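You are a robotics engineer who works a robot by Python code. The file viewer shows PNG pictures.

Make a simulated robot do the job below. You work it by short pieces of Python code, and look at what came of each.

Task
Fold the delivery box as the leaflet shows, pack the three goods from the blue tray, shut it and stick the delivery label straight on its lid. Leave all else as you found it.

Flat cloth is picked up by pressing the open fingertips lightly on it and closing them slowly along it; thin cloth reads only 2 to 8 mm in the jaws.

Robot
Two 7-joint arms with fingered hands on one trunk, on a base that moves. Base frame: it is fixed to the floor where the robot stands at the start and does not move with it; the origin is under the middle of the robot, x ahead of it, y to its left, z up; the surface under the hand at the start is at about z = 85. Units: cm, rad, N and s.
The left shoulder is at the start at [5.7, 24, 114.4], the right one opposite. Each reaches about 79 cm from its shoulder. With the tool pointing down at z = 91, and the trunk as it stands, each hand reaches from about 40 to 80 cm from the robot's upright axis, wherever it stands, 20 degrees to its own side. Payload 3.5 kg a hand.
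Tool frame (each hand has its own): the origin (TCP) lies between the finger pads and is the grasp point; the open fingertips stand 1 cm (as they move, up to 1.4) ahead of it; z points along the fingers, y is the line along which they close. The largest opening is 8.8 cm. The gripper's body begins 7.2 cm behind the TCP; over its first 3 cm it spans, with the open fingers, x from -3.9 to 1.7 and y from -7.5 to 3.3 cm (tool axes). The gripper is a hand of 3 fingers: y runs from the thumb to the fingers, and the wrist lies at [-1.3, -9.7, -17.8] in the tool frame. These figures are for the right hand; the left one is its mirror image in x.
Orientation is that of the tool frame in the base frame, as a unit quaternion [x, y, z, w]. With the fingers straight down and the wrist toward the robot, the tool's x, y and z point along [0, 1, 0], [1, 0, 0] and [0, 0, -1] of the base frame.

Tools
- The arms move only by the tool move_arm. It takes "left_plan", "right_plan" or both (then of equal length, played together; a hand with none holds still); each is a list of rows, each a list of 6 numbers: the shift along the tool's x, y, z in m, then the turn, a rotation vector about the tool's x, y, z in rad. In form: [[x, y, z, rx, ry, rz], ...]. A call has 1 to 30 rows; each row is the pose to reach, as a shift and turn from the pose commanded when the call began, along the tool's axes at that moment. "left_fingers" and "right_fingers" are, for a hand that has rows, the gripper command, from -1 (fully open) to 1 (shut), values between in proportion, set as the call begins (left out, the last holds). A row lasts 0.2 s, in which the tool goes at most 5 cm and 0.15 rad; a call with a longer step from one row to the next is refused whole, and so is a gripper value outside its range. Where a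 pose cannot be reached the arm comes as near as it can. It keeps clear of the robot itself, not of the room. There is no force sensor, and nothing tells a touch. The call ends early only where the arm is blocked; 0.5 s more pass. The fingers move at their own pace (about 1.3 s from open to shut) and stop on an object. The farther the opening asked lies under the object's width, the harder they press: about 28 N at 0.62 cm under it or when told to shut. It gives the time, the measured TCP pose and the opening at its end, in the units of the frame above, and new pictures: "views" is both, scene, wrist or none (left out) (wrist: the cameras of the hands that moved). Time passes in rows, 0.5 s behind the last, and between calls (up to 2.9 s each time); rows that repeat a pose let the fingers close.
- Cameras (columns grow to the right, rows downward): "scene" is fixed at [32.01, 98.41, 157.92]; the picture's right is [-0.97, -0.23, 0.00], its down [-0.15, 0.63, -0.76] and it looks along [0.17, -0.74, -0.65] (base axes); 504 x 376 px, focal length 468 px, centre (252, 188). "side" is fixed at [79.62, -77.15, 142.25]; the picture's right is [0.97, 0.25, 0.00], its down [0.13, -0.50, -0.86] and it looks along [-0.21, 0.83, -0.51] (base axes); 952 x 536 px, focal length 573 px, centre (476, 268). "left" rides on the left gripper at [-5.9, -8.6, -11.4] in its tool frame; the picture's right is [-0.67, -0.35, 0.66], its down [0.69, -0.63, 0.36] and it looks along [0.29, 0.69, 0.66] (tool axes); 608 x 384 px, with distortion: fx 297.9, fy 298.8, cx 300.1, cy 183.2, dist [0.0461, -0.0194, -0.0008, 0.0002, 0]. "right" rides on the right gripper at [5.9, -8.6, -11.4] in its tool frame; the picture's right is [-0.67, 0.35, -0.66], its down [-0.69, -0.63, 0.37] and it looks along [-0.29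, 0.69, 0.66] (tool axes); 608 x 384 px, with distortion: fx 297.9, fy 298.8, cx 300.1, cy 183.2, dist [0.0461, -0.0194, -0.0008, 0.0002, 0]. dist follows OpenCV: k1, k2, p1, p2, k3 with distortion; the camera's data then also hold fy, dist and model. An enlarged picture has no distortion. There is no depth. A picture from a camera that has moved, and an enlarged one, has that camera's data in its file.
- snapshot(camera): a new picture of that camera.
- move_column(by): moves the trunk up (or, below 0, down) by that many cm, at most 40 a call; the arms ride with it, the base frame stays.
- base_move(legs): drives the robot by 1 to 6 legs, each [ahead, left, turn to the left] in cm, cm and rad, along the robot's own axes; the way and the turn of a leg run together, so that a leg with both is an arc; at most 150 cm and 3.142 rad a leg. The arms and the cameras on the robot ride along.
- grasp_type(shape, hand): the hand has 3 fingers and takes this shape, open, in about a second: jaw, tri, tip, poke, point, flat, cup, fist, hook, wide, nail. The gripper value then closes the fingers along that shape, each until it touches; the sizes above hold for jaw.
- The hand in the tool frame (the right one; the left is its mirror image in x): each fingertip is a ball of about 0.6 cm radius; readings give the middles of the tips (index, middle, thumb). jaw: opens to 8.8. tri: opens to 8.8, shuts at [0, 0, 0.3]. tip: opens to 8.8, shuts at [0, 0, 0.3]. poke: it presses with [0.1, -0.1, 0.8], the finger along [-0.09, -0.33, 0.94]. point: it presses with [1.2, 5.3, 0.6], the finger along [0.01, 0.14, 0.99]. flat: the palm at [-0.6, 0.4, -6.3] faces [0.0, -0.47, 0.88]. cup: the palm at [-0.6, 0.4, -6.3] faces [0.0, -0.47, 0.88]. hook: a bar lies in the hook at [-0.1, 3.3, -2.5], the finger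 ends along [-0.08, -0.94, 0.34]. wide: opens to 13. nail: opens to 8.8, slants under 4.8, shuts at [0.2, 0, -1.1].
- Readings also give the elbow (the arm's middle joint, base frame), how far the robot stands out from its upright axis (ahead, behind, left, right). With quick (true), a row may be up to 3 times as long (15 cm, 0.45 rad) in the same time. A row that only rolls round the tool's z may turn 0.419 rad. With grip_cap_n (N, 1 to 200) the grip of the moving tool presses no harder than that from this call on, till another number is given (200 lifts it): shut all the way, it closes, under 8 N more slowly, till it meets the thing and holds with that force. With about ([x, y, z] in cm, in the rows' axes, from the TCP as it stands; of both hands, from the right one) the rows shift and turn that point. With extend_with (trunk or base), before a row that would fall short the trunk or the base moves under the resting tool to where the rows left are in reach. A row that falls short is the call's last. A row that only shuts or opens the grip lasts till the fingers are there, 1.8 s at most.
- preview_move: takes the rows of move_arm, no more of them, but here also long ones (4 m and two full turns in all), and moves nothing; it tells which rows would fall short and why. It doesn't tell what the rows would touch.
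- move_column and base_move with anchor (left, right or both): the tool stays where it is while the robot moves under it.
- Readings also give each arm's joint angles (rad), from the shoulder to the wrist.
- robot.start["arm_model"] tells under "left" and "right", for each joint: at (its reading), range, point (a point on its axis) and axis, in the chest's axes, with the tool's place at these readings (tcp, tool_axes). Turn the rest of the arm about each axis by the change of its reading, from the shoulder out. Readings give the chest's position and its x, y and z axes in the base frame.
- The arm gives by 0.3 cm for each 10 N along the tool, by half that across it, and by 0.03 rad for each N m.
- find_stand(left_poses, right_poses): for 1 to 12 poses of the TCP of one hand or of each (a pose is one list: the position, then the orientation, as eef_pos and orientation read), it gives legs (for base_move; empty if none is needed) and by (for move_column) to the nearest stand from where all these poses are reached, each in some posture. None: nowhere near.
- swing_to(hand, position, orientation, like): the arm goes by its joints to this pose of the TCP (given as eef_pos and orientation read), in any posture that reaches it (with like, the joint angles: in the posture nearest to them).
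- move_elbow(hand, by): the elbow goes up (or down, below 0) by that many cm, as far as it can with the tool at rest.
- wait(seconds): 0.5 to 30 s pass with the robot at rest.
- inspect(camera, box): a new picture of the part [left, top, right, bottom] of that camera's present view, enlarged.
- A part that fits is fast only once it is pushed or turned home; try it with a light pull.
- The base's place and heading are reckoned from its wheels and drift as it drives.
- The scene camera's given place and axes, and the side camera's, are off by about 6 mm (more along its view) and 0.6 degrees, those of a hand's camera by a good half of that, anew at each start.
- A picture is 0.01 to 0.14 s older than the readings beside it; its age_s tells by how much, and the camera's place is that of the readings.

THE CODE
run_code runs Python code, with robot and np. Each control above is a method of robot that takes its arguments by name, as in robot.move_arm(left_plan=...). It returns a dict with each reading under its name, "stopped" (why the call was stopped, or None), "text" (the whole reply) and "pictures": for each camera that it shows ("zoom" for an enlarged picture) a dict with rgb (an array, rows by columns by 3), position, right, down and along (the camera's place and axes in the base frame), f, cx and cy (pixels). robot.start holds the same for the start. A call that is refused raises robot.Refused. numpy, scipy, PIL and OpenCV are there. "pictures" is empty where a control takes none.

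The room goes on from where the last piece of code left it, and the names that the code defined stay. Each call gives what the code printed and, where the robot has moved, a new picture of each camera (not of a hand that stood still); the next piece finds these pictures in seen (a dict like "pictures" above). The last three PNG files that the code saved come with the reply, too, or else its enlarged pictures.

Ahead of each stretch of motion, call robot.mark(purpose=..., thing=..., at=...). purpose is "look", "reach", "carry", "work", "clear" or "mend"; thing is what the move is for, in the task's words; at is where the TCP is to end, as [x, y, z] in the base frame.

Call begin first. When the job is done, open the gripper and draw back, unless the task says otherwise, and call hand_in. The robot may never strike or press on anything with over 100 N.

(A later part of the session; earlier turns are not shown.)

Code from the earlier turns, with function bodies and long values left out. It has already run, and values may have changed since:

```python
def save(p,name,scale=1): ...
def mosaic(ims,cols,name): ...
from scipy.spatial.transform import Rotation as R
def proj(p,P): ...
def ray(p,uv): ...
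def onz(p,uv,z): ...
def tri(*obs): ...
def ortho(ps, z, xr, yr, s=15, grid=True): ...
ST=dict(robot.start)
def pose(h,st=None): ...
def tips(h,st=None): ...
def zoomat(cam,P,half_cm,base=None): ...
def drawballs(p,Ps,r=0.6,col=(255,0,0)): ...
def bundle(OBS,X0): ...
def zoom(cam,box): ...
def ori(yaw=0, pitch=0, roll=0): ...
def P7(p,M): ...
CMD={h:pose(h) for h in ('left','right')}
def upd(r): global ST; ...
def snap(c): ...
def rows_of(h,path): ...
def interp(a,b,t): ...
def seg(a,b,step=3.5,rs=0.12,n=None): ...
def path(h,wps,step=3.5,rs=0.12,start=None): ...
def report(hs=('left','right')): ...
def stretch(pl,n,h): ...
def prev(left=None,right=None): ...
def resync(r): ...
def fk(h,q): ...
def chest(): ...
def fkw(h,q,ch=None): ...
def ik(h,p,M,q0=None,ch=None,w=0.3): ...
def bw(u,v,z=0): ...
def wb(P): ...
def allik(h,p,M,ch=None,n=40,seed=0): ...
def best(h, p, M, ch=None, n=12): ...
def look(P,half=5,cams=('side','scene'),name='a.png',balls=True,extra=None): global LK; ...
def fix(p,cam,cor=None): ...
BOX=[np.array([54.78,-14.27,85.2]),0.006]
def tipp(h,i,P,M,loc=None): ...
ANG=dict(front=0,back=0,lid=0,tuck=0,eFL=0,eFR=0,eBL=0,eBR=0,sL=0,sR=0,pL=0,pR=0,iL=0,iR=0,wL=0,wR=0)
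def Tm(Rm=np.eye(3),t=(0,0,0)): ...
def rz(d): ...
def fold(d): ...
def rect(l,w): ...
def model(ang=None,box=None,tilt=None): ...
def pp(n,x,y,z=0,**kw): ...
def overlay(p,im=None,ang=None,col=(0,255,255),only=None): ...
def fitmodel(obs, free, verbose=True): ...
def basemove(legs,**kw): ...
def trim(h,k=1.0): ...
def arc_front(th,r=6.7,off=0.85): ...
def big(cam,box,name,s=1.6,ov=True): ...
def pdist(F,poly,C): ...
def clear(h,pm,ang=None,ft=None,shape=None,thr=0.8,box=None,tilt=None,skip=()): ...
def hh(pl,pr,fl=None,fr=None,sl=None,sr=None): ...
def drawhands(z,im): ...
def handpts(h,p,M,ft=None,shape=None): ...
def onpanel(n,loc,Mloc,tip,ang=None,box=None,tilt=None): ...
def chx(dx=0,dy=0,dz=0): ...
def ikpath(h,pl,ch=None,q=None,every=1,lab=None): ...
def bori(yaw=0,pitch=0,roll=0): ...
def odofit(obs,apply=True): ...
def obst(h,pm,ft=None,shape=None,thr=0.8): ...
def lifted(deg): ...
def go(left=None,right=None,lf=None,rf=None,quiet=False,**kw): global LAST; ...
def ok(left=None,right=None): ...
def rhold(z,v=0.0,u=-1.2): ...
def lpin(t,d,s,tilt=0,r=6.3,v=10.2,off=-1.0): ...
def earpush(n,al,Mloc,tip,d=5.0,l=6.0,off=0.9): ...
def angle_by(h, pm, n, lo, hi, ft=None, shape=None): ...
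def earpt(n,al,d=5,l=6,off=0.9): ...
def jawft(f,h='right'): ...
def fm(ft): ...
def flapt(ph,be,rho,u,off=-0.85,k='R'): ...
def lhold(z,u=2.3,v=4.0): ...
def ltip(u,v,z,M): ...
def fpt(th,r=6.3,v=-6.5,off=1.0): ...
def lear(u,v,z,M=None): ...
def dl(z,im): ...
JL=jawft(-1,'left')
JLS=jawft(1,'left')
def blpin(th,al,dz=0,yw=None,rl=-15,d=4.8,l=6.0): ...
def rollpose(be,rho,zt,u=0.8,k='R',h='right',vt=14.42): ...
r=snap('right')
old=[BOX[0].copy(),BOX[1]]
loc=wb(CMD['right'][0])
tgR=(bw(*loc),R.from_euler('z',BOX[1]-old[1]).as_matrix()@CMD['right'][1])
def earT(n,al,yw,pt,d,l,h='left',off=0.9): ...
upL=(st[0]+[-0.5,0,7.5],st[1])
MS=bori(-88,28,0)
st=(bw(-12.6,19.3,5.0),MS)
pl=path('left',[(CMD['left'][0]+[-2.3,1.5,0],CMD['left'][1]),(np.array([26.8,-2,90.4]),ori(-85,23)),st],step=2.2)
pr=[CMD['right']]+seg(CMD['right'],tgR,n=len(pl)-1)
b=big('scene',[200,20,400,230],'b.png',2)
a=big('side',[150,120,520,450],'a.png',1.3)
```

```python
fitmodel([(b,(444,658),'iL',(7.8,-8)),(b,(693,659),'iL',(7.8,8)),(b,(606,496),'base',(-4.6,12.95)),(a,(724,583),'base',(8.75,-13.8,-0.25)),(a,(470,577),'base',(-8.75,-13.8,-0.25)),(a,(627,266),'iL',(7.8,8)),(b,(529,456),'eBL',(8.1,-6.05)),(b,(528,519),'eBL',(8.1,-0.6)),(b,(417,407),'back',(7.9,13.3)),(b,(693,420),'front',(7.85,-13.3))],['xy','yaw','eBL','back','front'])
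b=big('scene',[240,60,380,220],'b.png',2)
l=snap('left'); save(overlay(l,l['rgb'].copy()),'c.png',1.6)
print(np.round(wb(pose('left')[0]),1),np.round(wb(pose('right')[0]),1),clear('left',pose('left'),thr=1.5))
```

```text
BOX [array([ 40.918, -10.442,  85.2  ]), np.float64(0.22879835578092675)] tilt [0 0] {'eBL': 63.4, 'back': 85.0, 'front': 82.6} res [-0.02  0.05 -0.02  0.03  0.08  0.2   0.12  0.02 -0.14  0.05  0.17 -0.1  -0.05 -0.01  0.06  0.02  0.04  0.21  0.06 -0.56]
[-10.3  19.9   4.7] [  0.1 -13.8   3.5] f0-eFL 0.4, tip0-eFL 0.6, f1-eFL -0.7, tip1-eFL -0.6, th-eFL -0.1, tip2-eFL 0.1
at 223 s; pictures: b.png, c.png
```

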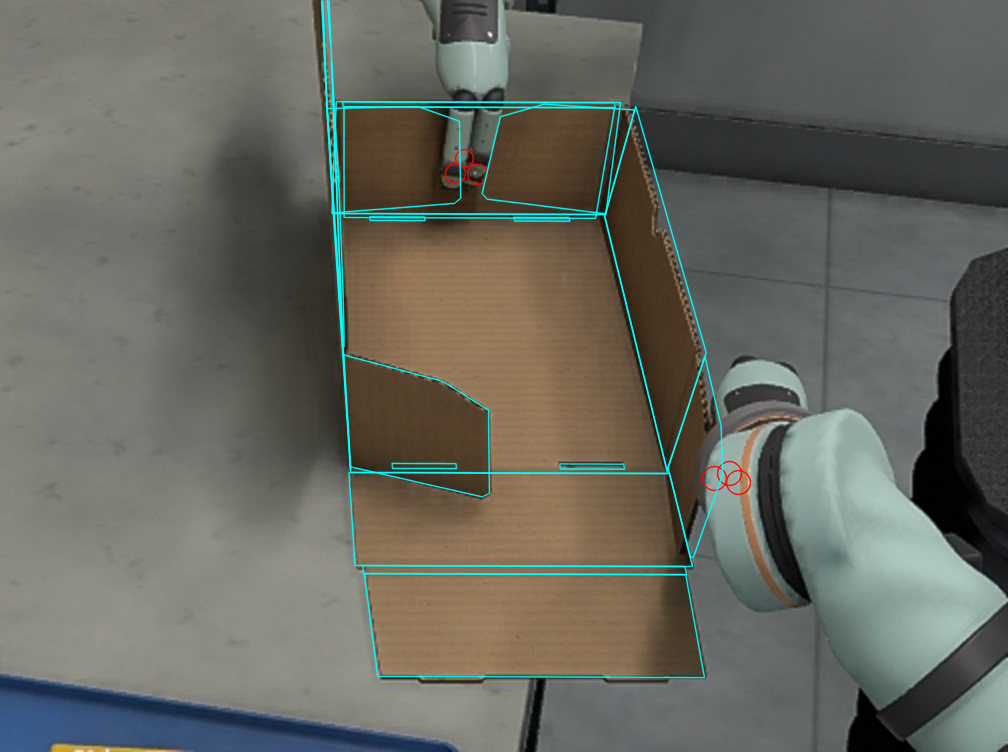

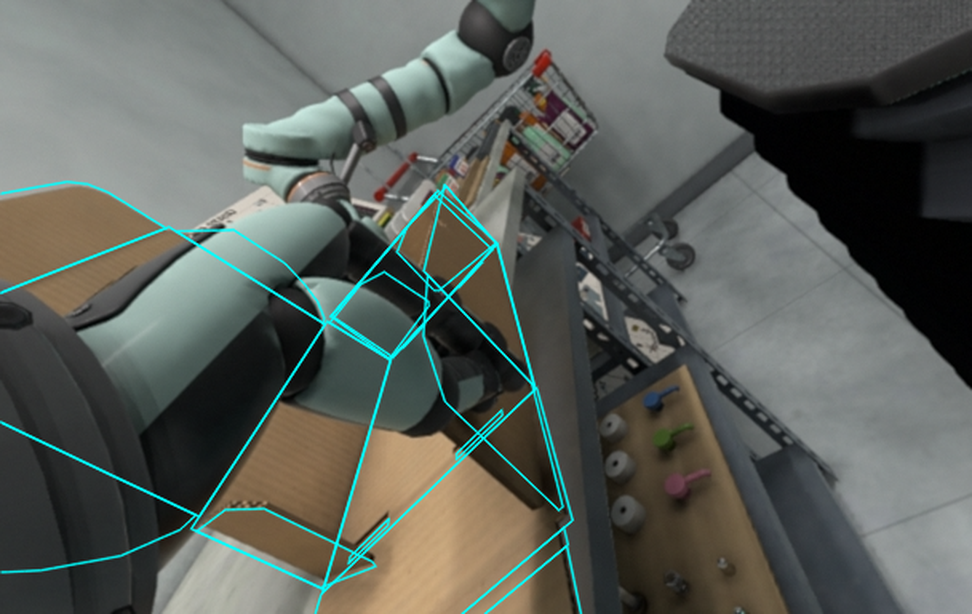

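```python
robot.mark(purpose='clear',thing='right side wall of the box',at=[float(x) for x in CMD['right'][0]])
go(right=[CMD['right']],rf=-0.1)
b=big('scene',[270,60,360,130],'b.png',2)
r=snap('right'); save(r,'c.png',1.6)
```

```text
NOTE ["right joints allow a turn about the tool's z of: [2.793, -3.665]"]
right at [ 44.17 -23.87  88.74] err [-0.09  0.04  0.04] rot [-0.     0.003 -0.006] w 4.71 q [0.843, 0.702, -0.442, 1.665, 2.082, -2.021, -0.25] elb [23.74, -46.69, 98.76]
   tips [[43.37, -21.06, 88.08], [44.6, -20.89, 88.1], [44.74, -26.95, 88.88]]
at 225 s; pictures: scene, right, side, b.png, c.png
```

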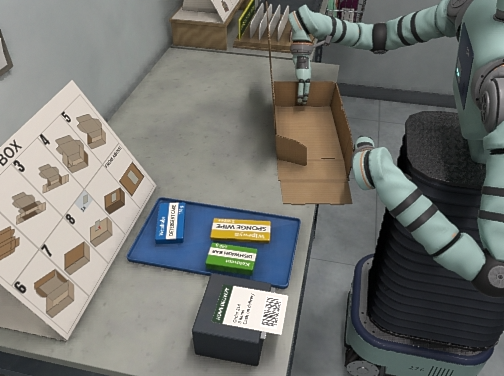

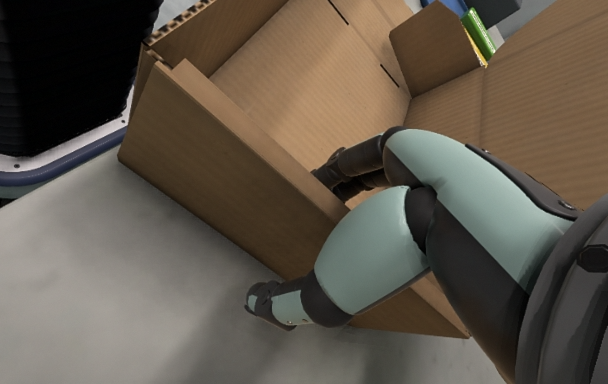

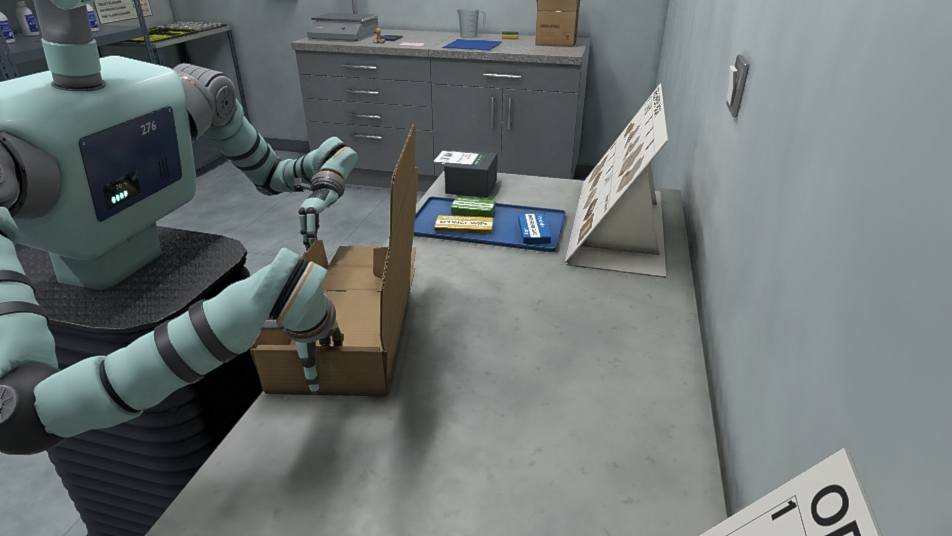

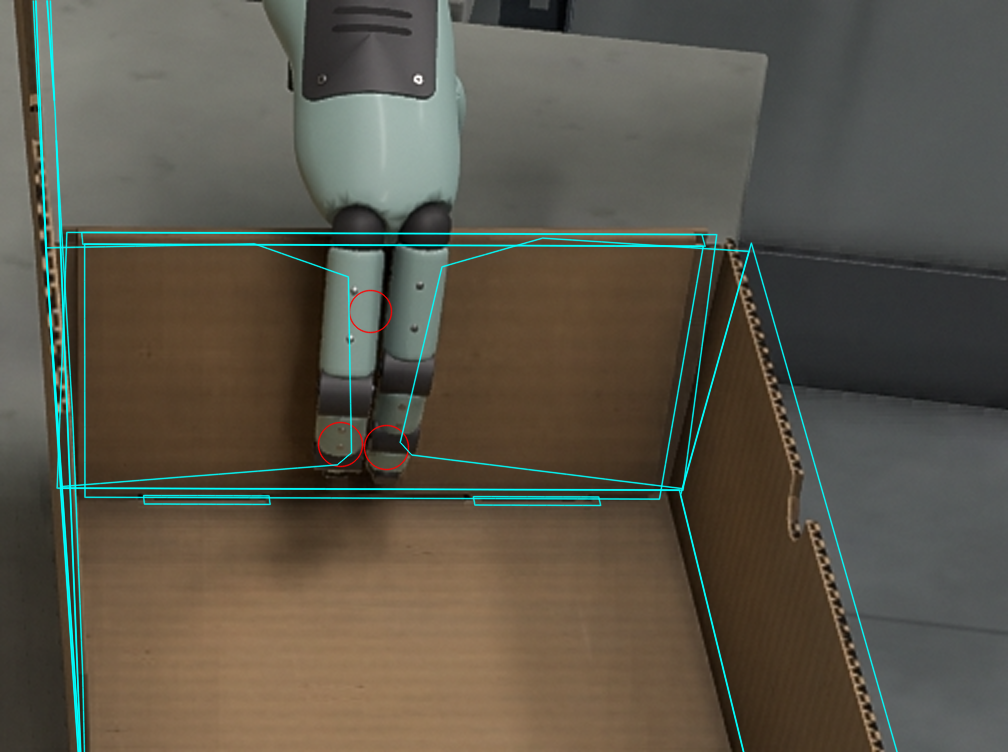

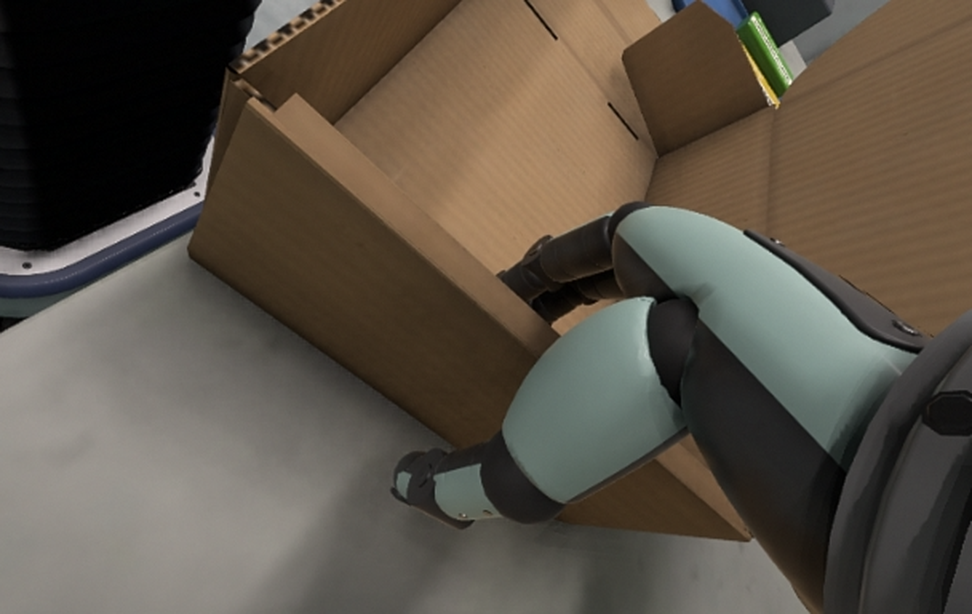

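```python
ANG.update(front=86,back=84.5,eFL=8)
MH=bori(80,-3,0)
wp=[(bw(0.3,-13.6,9.8),CMD['right'][1]),(bw(1,-9,10.3),bori(83,-5)),(bw(1.3,-5.2,8.5),MH),(bw(1.3,-5.0,2.0),MH),(bw(1.3,-5.0,0.15),MH,0.7)]
p=path('right',wp,step=3.3)
for i,pm in enumerate(p): print(np.round(wb(pm[0]),1),clear('right',pm,ft=jawft(max(-1,-0.1-0.25*i)),thr=0.8,skip=('eFR','eBR')))
if ok(right=p):
    robot.mark(purpose='reach',thing='box floor (hold it down)',at=[float(x) for x in p[-1][0]])
    go(right=p,rf=-1)
b=big('scene',[240,60,380,220],'b.png',2)
```

```text
[  0.3 -13.7   6.6] 
[  0.3 -13.6   9.8] 
[  0.6 -11.3  10. ] 
[ 1.  -9.  10.3] 
[ 1.1 -7.1  9.4] 
[ 1.3 -5.2  8.5] 
[ 1.3 -5.1  5.2] 
[ 1.3 -5.   2. ] 
[ 1.3 -5.   1.4] tip0-base 0.3, tip1-base 0.2
[ 1.3 -5.   0.8] f0-base 0.6, tip0-base -0.3, f1-base 0.5, tip1-base -0.4, tip2-base 0.3, f1-table 0.8
[ 1.3 -5.   0.2] f0-base -0.0, tip0-base -0.5, f1-base -0.1, tip1-base -0.5, th-base 0.6, tip2-base -0.3, f0-table 0.2, f1-table 0.2
every row is in reach
right fingertips at the last pose, as now bent (base frame): [[42.7, -12.1, 84.9], [44.0, -12.0, 84.9], [43.5, -18.1, 85.3]]
NOTE ["right joints allow a turn about the tool's z of: [2.269, -3.84]"]
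right at [ 43.23 -14.89  86.13] err [-0.09  0.13  0.78] rot [ 0.033 -0.01  -0.004] w 8.0 q [0.805, 0.497, -0.478, 1.665, 1.831, -1.845, -0.204] elb [24.05, -41.47, 95.31]
   tips [[42.5, -10.04, 85.88], [43.95, -9.85, 85.87], [43.46, -19.95, 86.09]]
at 228 s; pictures: scene, right, side, b.png
```

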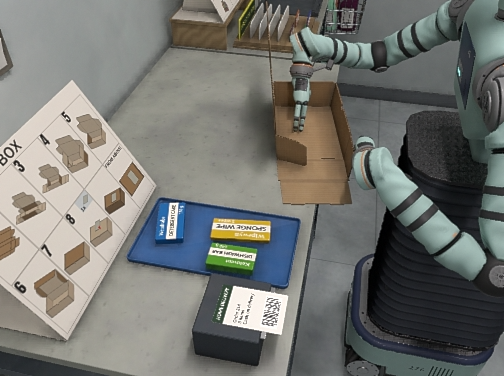

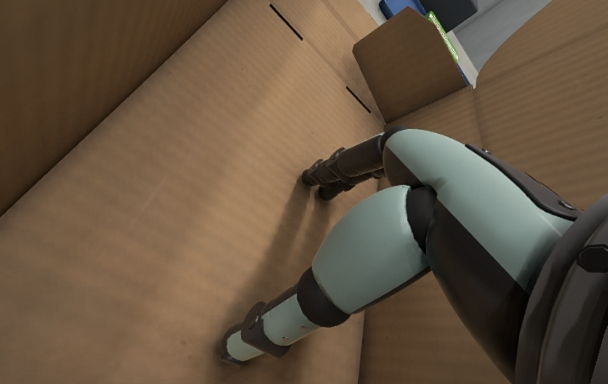

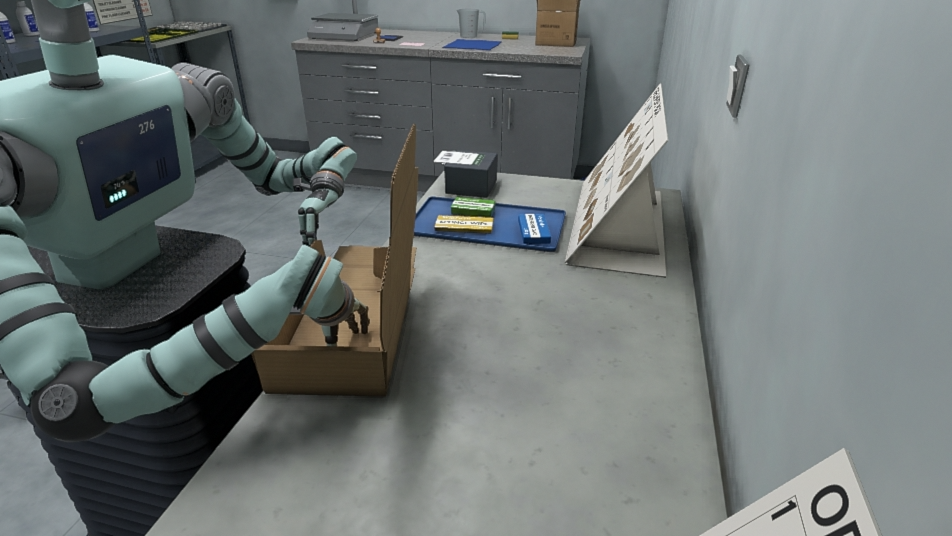

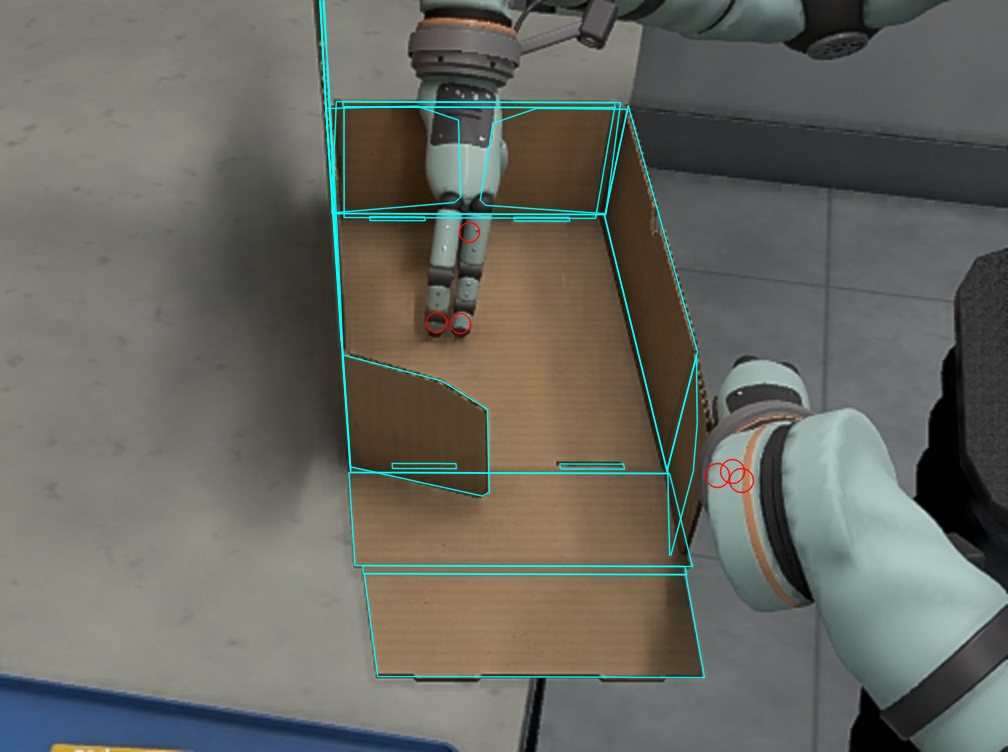

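```python
def shutpush(n,al,M,d=4.8,l=5.6,h='left',ft=None):
    ft=JLS if ft is None else ft
    best_=None
    for off in np.arange(3.5,0.4,-0.05):
        P=earpt(n,al,d,l,off); C,r,nm=handpts(h,P,M,ft,'jaw')
        F,W=model({n:al}); poly=((W[n]-F[n][:3,3])@F[n][:3,:3])[:,:2]; dd=pdist(F[n],poly,C)-r
        if dd.min()<0: return (P,M),nm[dd.argmin()],off
MS=bori(-88,28,0); ANG['front']=87
pf=[]
for al in (15,35,55,75,95,115,135,143,151):
    pm,nm,off=shutpush('eFL',al,MS); pf.append(pm); print(al,np.round(wb(pm[0]),1),nm,round(off,2),clear('left',pm,ft=JLS,skip=('eFL',),thr=1.2),hh(pm,pose('right'),JLS))
p=path('left',pf[:7],step=2.6)
if ok(left=p):
    robot.mark(purpose='work',thing='front-left ear of the box',at=[float(x) for x in pf[-1][0]])
    go(left=p)
ANG['eFL']=135
b=big('scene',[260,80,380,190],'b.png',2)
r=snap('right'); save(overlay(r,r['rgb'].copy()),'c.png',1.6)
```

```text
15 [-9.6 19.3  4.8] f1 2.25  f1/f0 19.0
35 [-7.7 19.3  4.9] f1 2.45  f1/f0 18.1
55 [-5.7 18.5  5. ] f1 2.4  f1/f0 16.6
75 [-4.1 16.9  5. ] f1 2.25  f1/f0 14.7
95 [-3.2 14.9  5.1] f0 2.05  f1/f0 12.6
115 [-2.9 12.8  5.1] f0 2.1  f1/f0 10.7
135 [-3.5 10.8  5.1] f0 2.0  f1/f0 9.0
143 [-4.  10.   5.1] f0 1.95  f1/f0 8.5
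151 [-4.6  9.3  5. ] f0 1.85  f1/f0 8.2
every row is in reach
left fingertips at the last pose, as now bent (base frame): [[34.5, -0.9, 90.0], [35.9, -0.7, 90.1], [35.1, -1.0, 90.4]]
NOTE ["left joints allow a turn about the tool's z of: [4.189, -1.571]"]
left at [34.97 -0.8  90.21] err [-0.07 -0.03 -0.06] rot [-0.     0.    -0.005] w 0.0 q [0.312, 0.517, -0.241, 2.173, 1.686, -1.379, -0.22] elb [10.45, 30.38, 88.87]
   tips [[34.42, -0.71, 89.85], [35.79, -0.62, 90.04], [35.1, -0.95, 90.26]]
at 233 s; pictures: scene, left, side, b.png, c.png
```

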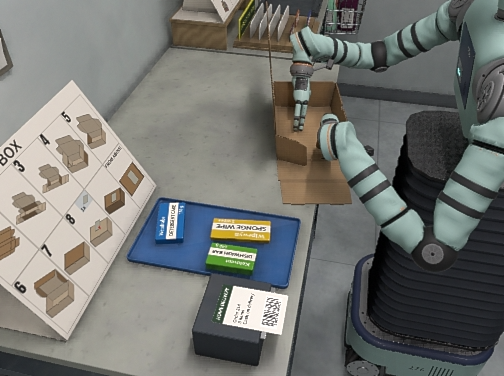

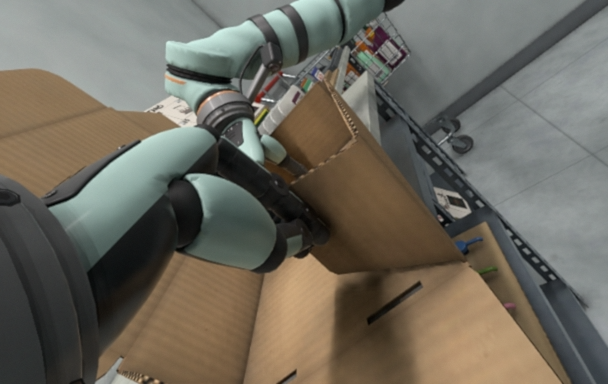

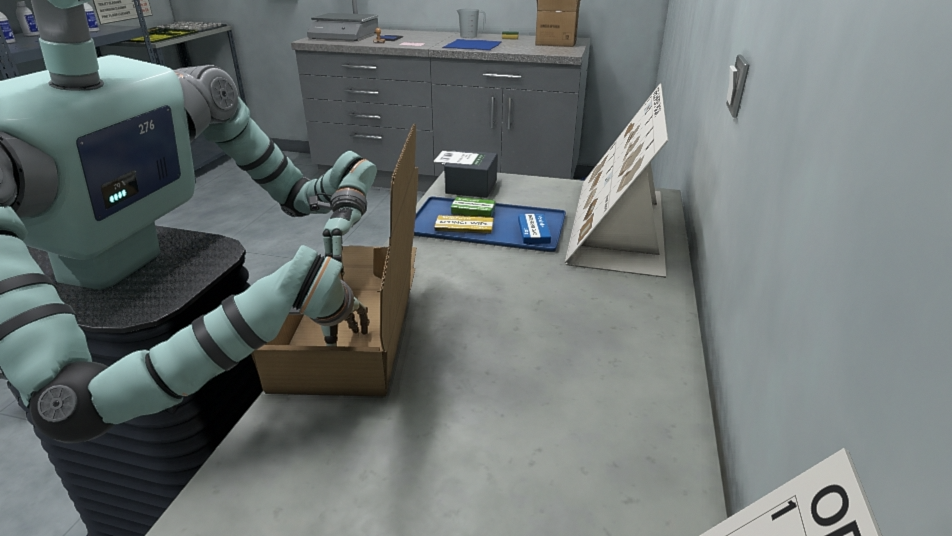

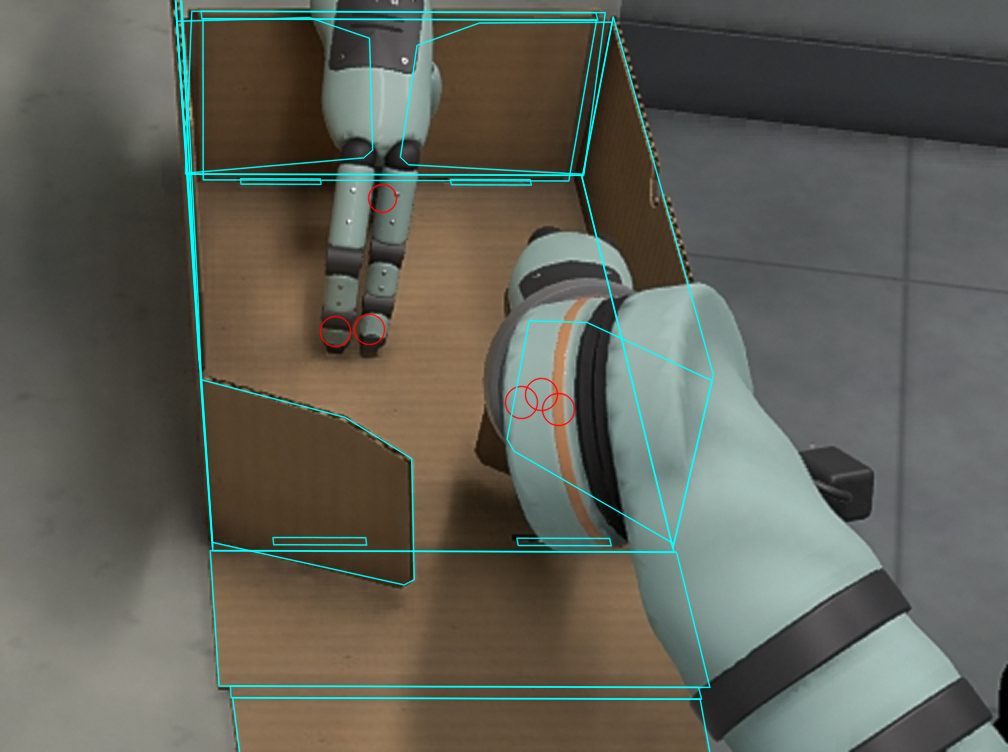

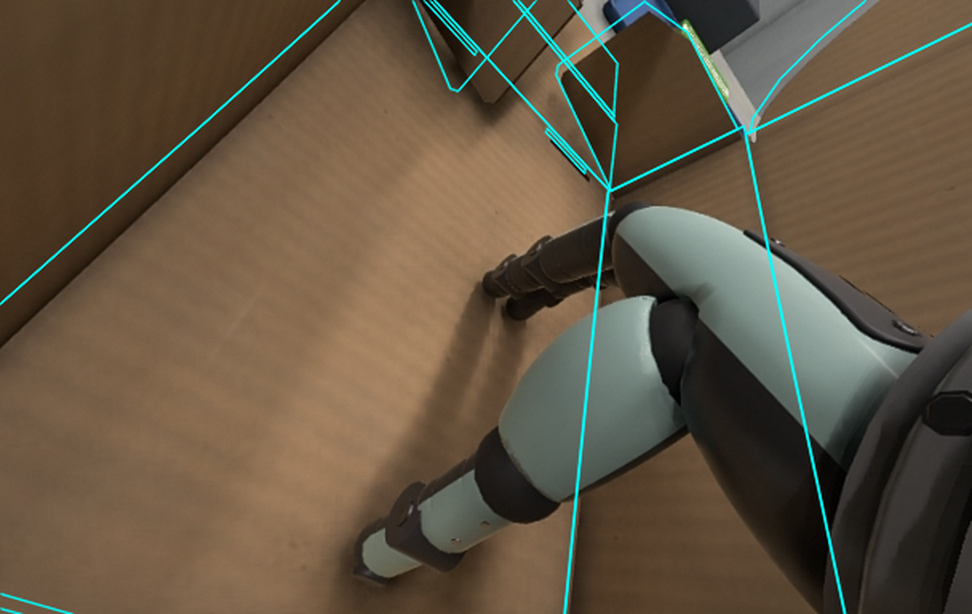

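```python
fitmodel([(b,(476,450),'eFL',(8.1,0.6)),(r,(488/1.6,103/1.6),'eFL',(7.9,0.4)),(b,(617,17),'front',(7.85,13.3))],['eFL','front'])
ANG['front']=87
pf=[shutpush('eFL',al,MS)[0] for al in (142,149,156)]
go(left=pf)
ANG.update(eFL=145,front=85)
b=big('scene',[260,80,380,190],'b.png',2)
r=snap('right'); save(overlay(r,r['rgb'].copy()),'c.png',1.6)
```

```text
BOX [array([ 40.918, -10.442,  85.2  ]), np.float64(0.22879835578092675)] tilt [0 0] {'eFL': 121.0, 'front': 86.1} res [ 0.19  0.35 -0.22 -0.57 -0.04  0.  ]
NOTE ["left joints allow a turn about the tool's z of: [4.189, -1.396]"]
left at [33.95 -2.86 90.3 ] err [-0.05  0.06  0.1 ] rot [-0.    -0.002 -0.005] w 0.0 q [0.311, 0.468, -0.284, 2.21, 1.602, -1.386, -0.168] elb [10.32, 28.6, 87.95]
   tips [[33.4, -2.77, 89.94], [34.77, -2.68, 90.13], [34.08, -3.01, 90.35]]
at 237 s; pictures: scene, left, side, b.png, c.png
```

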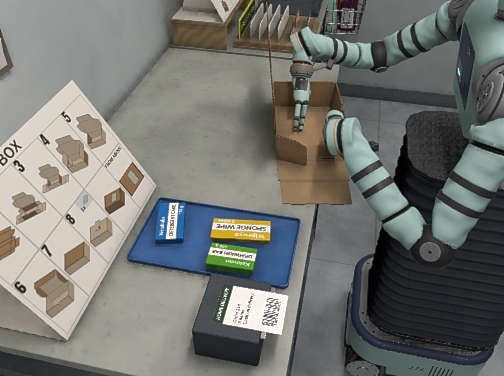

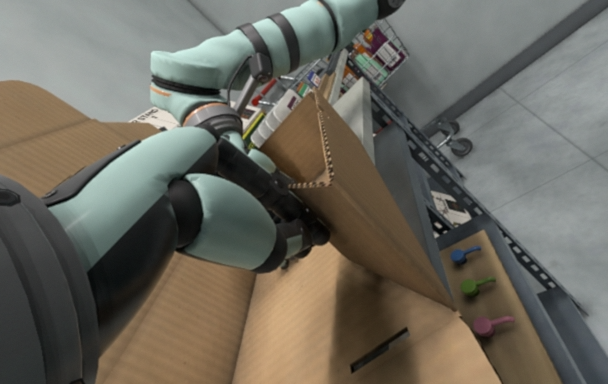

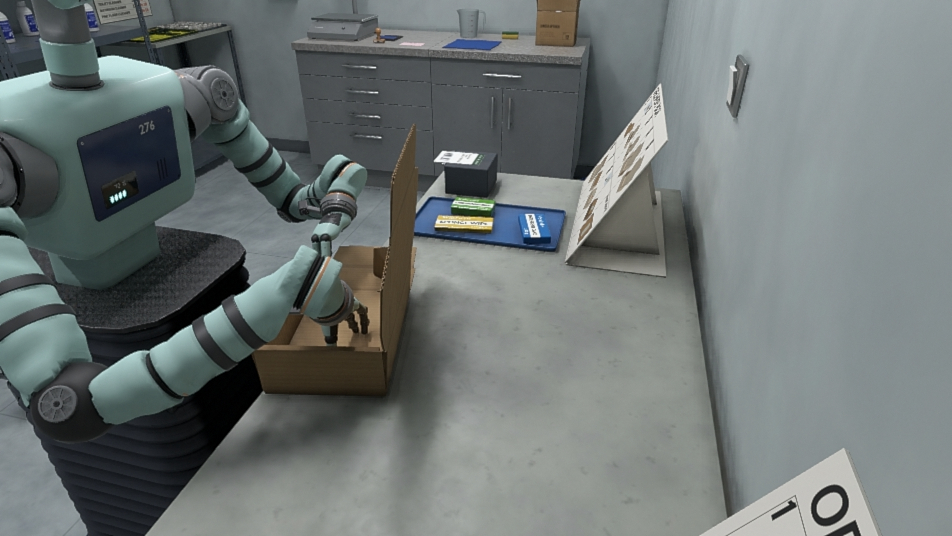

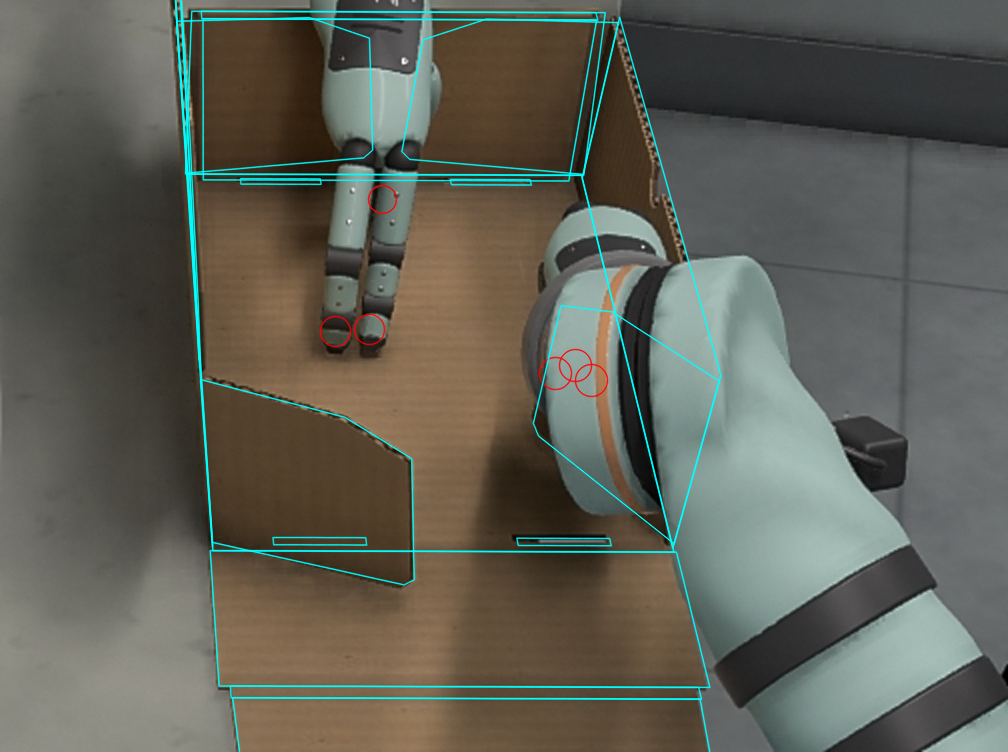

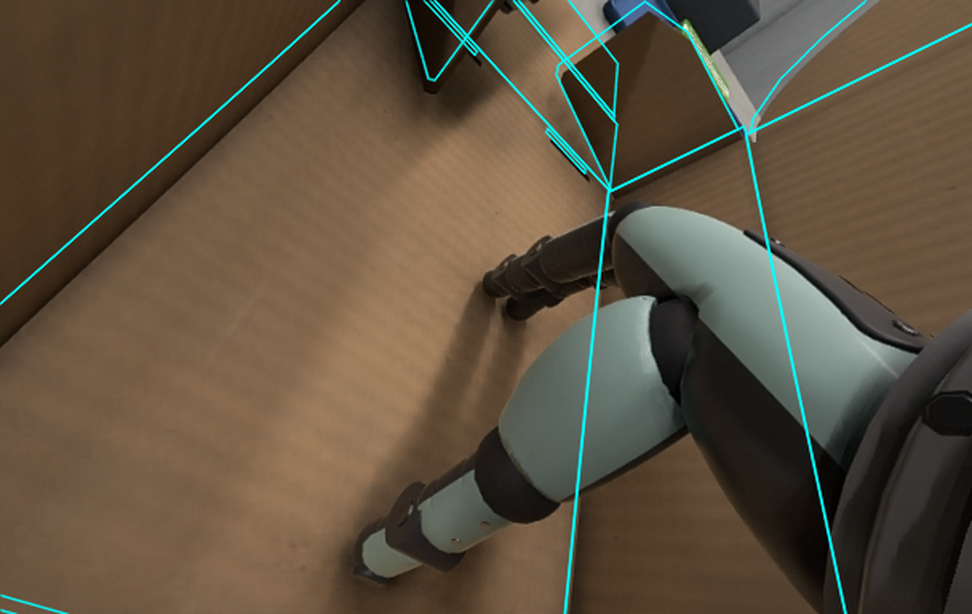

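```python
ANG.update(front=87)
pf=[shutpush('eFL',al,MS)[0] for al in (164,172)]
ANG.update(eFL=80,back=86)
MB=bori(-62,24,0); pb=[]
for al in (56,80,100,120,138,154,170):
    pm,nm,off=shutpush('eBL',al,MB); pb.append(pm); print(al,np.round(wb(pm[0]),1),nm,round(off,2),clear('left',pm,ft=JLS,skip=('eBL',),thr=1.5),hh(pm,pose('right'),JLS))
tr=[(bw(-4,9.6,5.3),MS),(bw(-2.2,12.5,8),bori(-82,27)),(bw(0.5,16.5,10),bori(-72,25)),(bw(4.6,19.6,9.3),MB),(wb(pb[0][0])*0+bw(5.4,19.2,5.6),MB)]
p=path('left',tr,step=3.0,start=pf[-1])
for pm in p: print(np.round(wb(pm[0]),1),clear('left',pm,ft=JLS,thr=1.0))
print(ok(left=pf+tr+pb))
```

```text
56 [ 5.6 18.2  5. ] f0 2.15  f0/f0 15.6
80 [ 3.9 16.6  5.1] f0 2.35  f0/f0 13.7
100 [ 3.1 14.5  5.2] f0 2.25  f0/f0 11.7
120 [ 3.1 12.4  5.2] f1 2.15  f0/f0 9.6
138 [ 3.5 10.7  5.2] f1 2.3  f0/f0 8.1
154 [4.4 9.3 5.1] f1 2.35  f0/f1 7.0
170 [5.8 8.2 5. ] f1 2.3 f1-back 1.2, f1-lid 1.0 f0/f1 6.3
[-5.3  8.8  5.1] th-eFL -0.1
[-4.   9.6  5.3] th-eFL 0.0
[-3.1 11.   6.6] th-eFL 0.2
[-2.2 12.5  8. ] th-eFL 0.5, tip2-eFL 0.9
[-0.9 14.5  9. ] 
[ 0.5 16.5 10. ] 
[ 2.6 18.   9.6] 
[ 4.6 19.6  9.3] 
[ 5.  19.4  7.5] 
[ 5.4 19.2  5.6] 
every row is in reach
left fingertips at the last pose, as now bent (base frame): [[44.1, -1.5, 90.0], [45.4, -0.7, 90.1], [44.8, -1.3, 90.3]]
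True
at 239 s; pictures: scene, side
```

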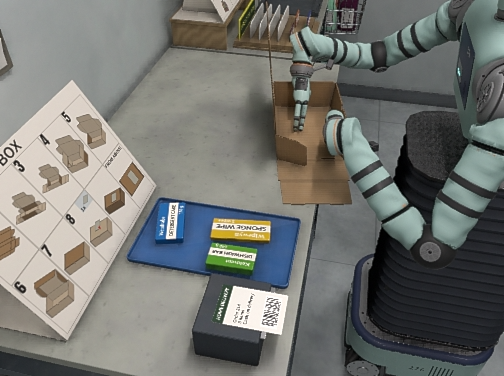

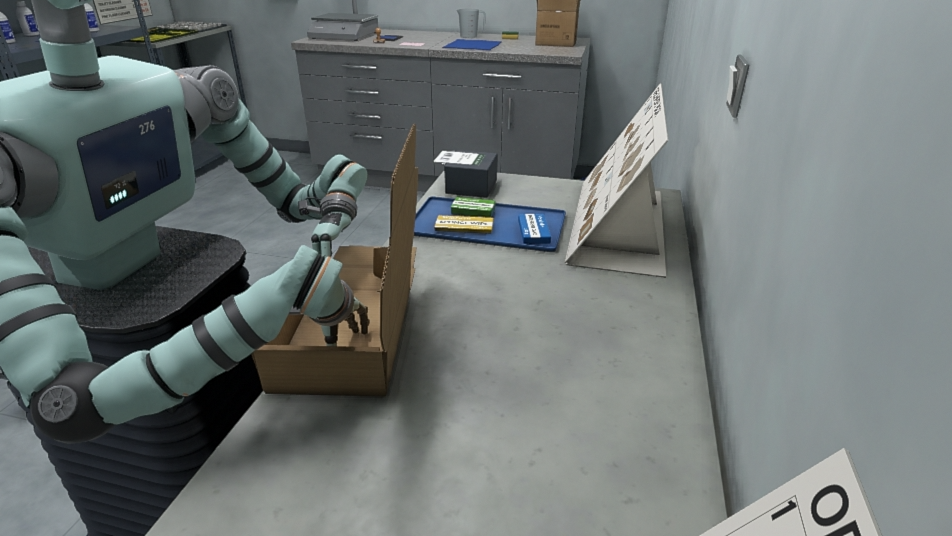

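```python
go(left=pf,quiet=True)
robot.mark(purpose='work',thing='back-left ear of the box',at=[float(x) for x in pb[-1][0]])
go(left=path('left',tr+pb[:-1]+[(*pb[-1],1.0)],step=3.0))
ANG.update(eBL=160)
b=big('scene',[260,80,380,190],'b.png',2)
r=snap('right'); save(overlay(r,r['rgb'].copy()),'c.png',1.6)
```

```text
NOTE ["left joints allow a turn about the tool's z of: [4.189, -1.222]"]
NOTE ["left joints allow a turn about the tool's z of: [4.538, -0.873]"]
left at [44.68 -1.32 90.18] err [ 0.01 -0.15 -0.03] rot [ 0.    -0.003 -0.002] w 0.0 q [0.44, 0.353, -0.26, 2.07, 1.124, -1.363, 0.178] elb [14.43, 24.96, 87.6]
   tips [[44.13, -1.46, 89.84], [45.33, -0.79, 90.01], [44.87, -1.4, 90.22]]
at 247 s; pictures: scene, left, side, b.png, c.png
```

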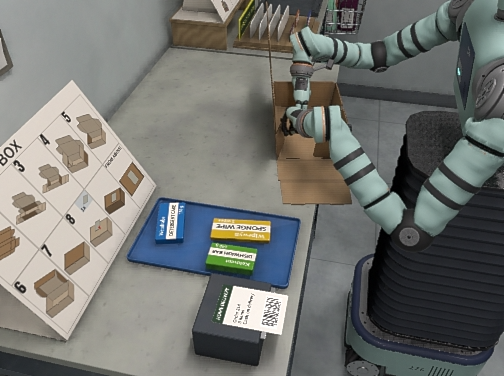

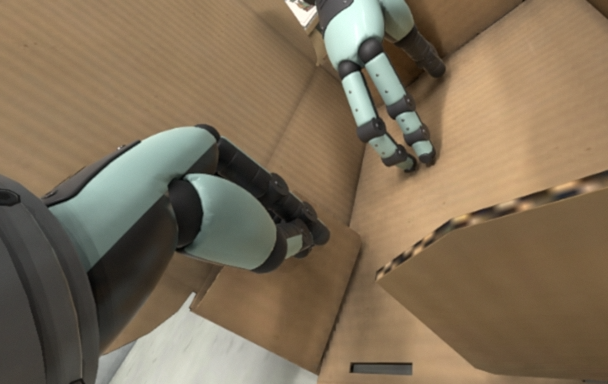

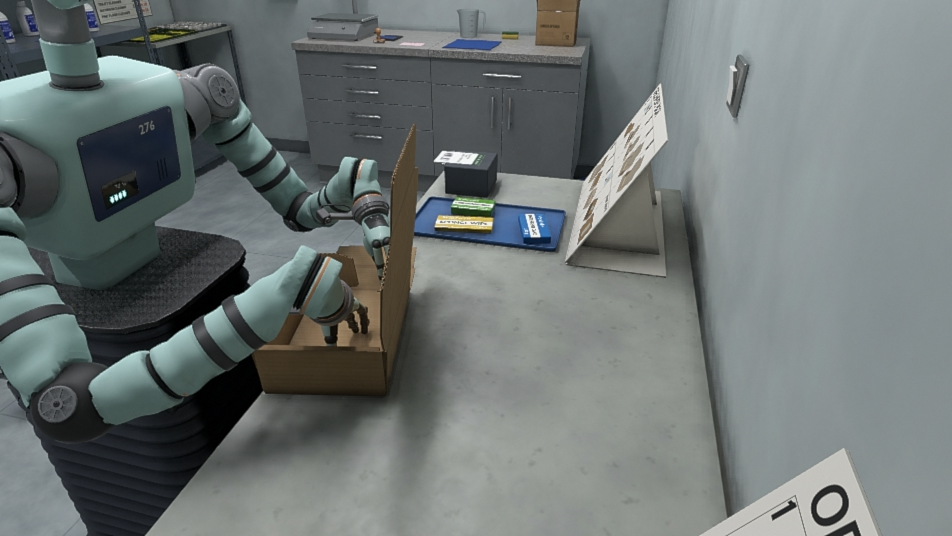

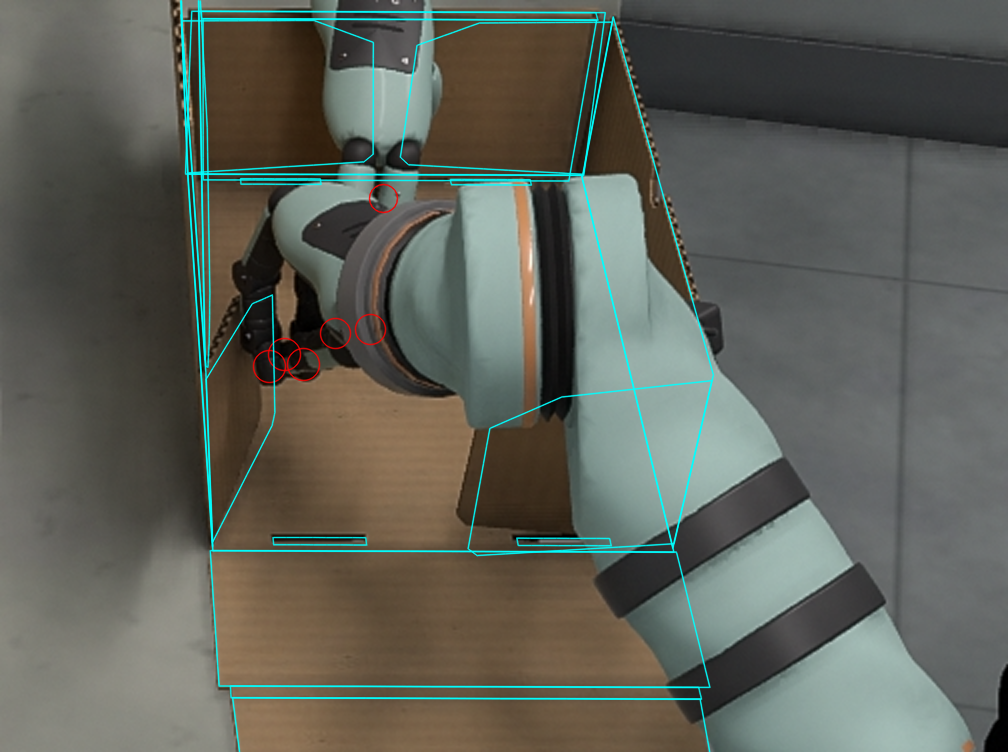

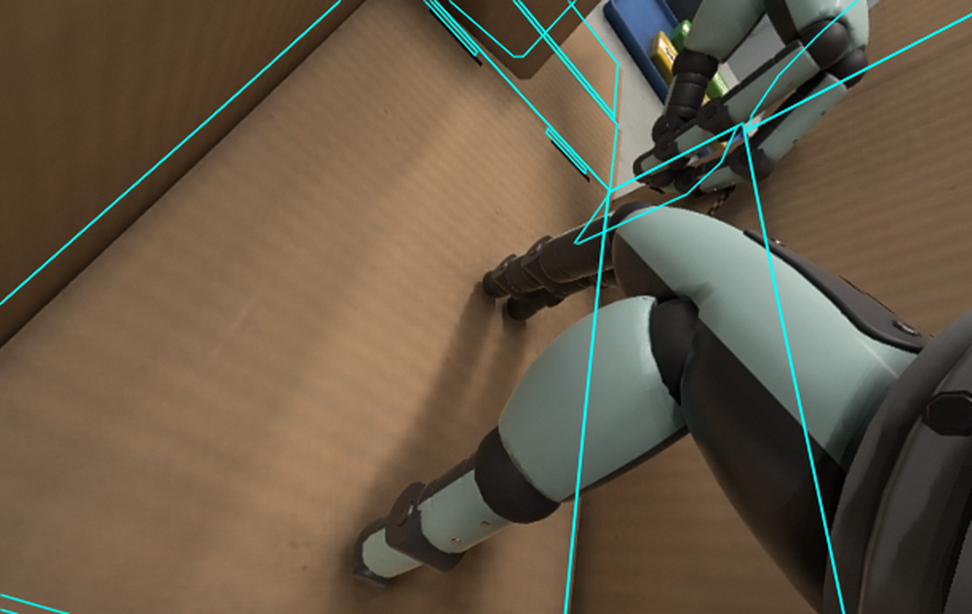

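```python
ANG.update(eFL=92,eBL=92,front=87,back=85.5)
fL=lambda f: fm(jawft(f,'left'))
out=[(bw(3.6,11,5.6),MB),(bw(3.2,15,8.5),bori(-62,28)),
     tipp('left',0,bw(1.5,21,11),bori(-64,38),fL(-0.8)),
     tipp('left',0,bw(-2.5,31.5,7),bori(-67,54),fL(-1)),
     tipp('left',0,bw(-4,33,0.5),bori(-70,62),fL(-1)),
     tipp('left',0,bw(-4,31.5,-2.4),bori(-70,64),fL(-1)),
     (*tipp('left',0,bw(-3.6,27.8,-2.7),bori(-70,64),fL(-1)),2.0)]
q=path('left',out,step=3.4,rs=0.14)
for i,pm in enumerate(q):
    ft=jawft(max(-1,1-i*0.28),'left'); C,r_,n=handpts('left',*pm,ft); lo=C[C[:,2]-r_<85.5]
    print(i,np.round(wb(pm[0]+pm[1]@fm(ft)),1),np.round(wb(pm[0]+pm[1]@ft[2]),1),clear('left',pm,ft=ft,thr=0.8),obst('left',pm,ft), 'xmax low',np.round(lo[:,0].max(),1) if len(lo) else '')
pfl=[]
for ph,be,rho,u,yw,pt in [(2,0,5.8,-3.6,-70,64),(18,3,5.8,-3.6,-72,64),(35,6,5.8,-3.4,-76,63),(52,9,5.9,-2.5,-82,61),(68,12,6,-1.2,-87,58),(82,16,6.2,-0.5,-90,55)]:
    pfl.append(tipp('left',0,flapt(ph,be,rho,u,-0.9,'L'),bori(yw,pt),fL(-1)))
p=path('left',pfl,step=2.6,start=q[-1])
for pm in p:
    C,r_,n=handpts('left',*pm,JL); lo=C[C[:,2]-r_<85.5]; print(np.round(lo[:,0].max(),1) if len(lo) else '',obst('left',pm,JL,thr=1.5),end=' ')
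print(ok(left=q[1::2]+pfl))
```

```text
0 [5.2 9.1 5.3] [ 4.4 10.   4.7] th-eBL 0.1  xmax low 
1 [ 4.3 10.   5.8] [ 3.1 11.9  4.8] th-eBL -0.8, tip2-eBL 0.5  xmax low 
2 [ 4.4 11.5  7.6] [ 2.7 14.4  6. ] tip1-eBL 0.7, tip2-eBL 0.5  xmax low 
3 [ 4.4 13.1  9.4] [ 2.2 16.8  7.1]   xmax low 
4 [ 3.5 15.7  9.8] [ 0.9 20.3  6.7]   xmax low 
5 [ 2.5 18.4 10.3] [-0.4 23.8  6.2]   xmax low 
6 [ 1.4 21.2 10.8] [-1.7 27.2  5.7]   xmax low 
7 [ 0.6 23.4 10.2] [-2.7 30.   3.8]   xmax low 
8 [-0.4 26.1  9.2] [-3.5 32.3  2.1]   xmax low 
9 [-1.5 28.8  8.1] [-4.2 34.6  0.6]   xmax low 28.9
10 [-2.5 31.5  7. ] [-5.  36.9 -0.9]   xmax low 27.7
11 [-3.  32.   4.8] [-5.3 37.1 -3.4]   xmax low 27.4
12 [-3.5 32.5  2.7] [-5.5 37.3 -5.8]   xmax low 27.1
13 [-4.  33.   0.5] [-5.8 37.4 -8.2]   xmax low 30.1
14 [-4.  32.2 -0.9] [-5.7 36.5 -9.7]   xmax low 30.3
15 [-4.  31.5 -2.4] [ -5.7  35.6 -11.2]   xmax low 30.4
16 [-3.8 29.6 -2.5] [ -5.5  33.8 -11.4]   xmax low 31.1
17 [-3.6 27.8 -2.7] [ -5.3  31.9 -11.5] f0-iL 0.3, f1-iL 0.6  xmax low 31.7
31.6  28.6  28.7  29.1  29.6              every row is in reach
left fingertips at the last pose, as now bent (base frame): [[35.7, 6.5, 95.7], [37.1, 6.6, 95.9], [36.3, 6.5, 96.2]]
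True
at 249 s; pictures: scene, side
```

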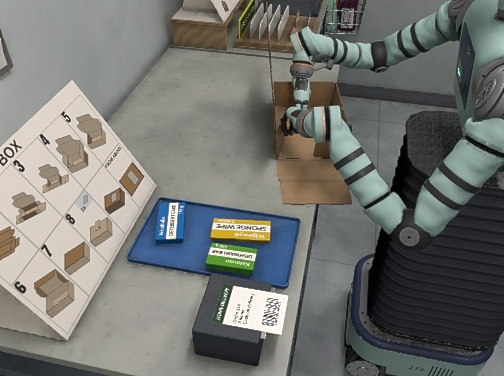

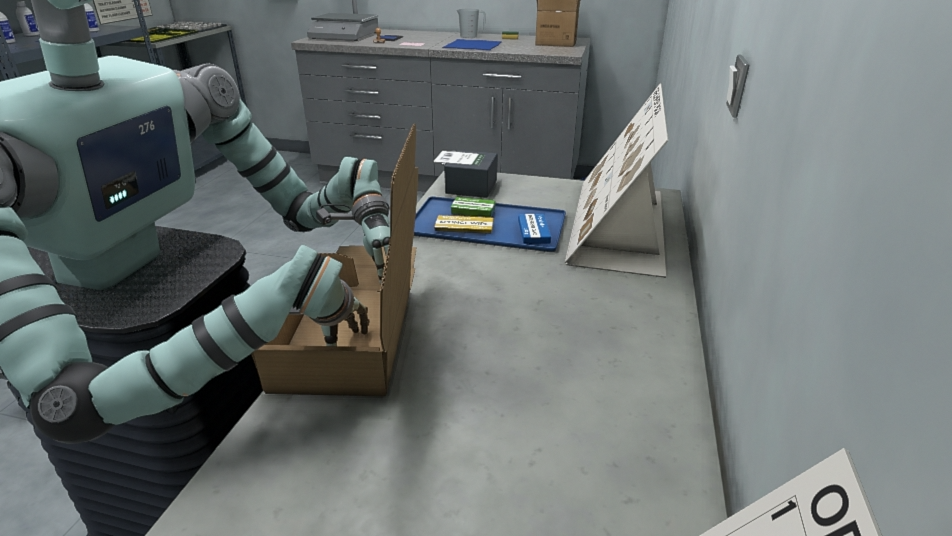

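```python
robot.mark(purpose='reach',thing='left side flap of the box',at=[float(x) for x in q[-1][0]])
go(left=q,lf=-1)
b=big('scene',[260,80,380,220],'b.png',2)
```

```text
NOTE ["left joints allow a turn about the tool's z of: [2.967, -1.396]"]
left at [29.72 17.56 78.25] err [ 0.07 -0.16  0.1 ] rot [ 0.001 -0.003 -0.002] w 8.23 q [-0.176, 0.232, 0.326, 1.574, 2.651, -1.705, -1.302] elb [-5.64, 24.13, 86.15]
   tips [[30.51, 15.37, 82.58], [31.71, 16.03, 82.63], [28.58, 19.33, 73.75]]
at 253 s; pictures: scene, left, side, b.png
```

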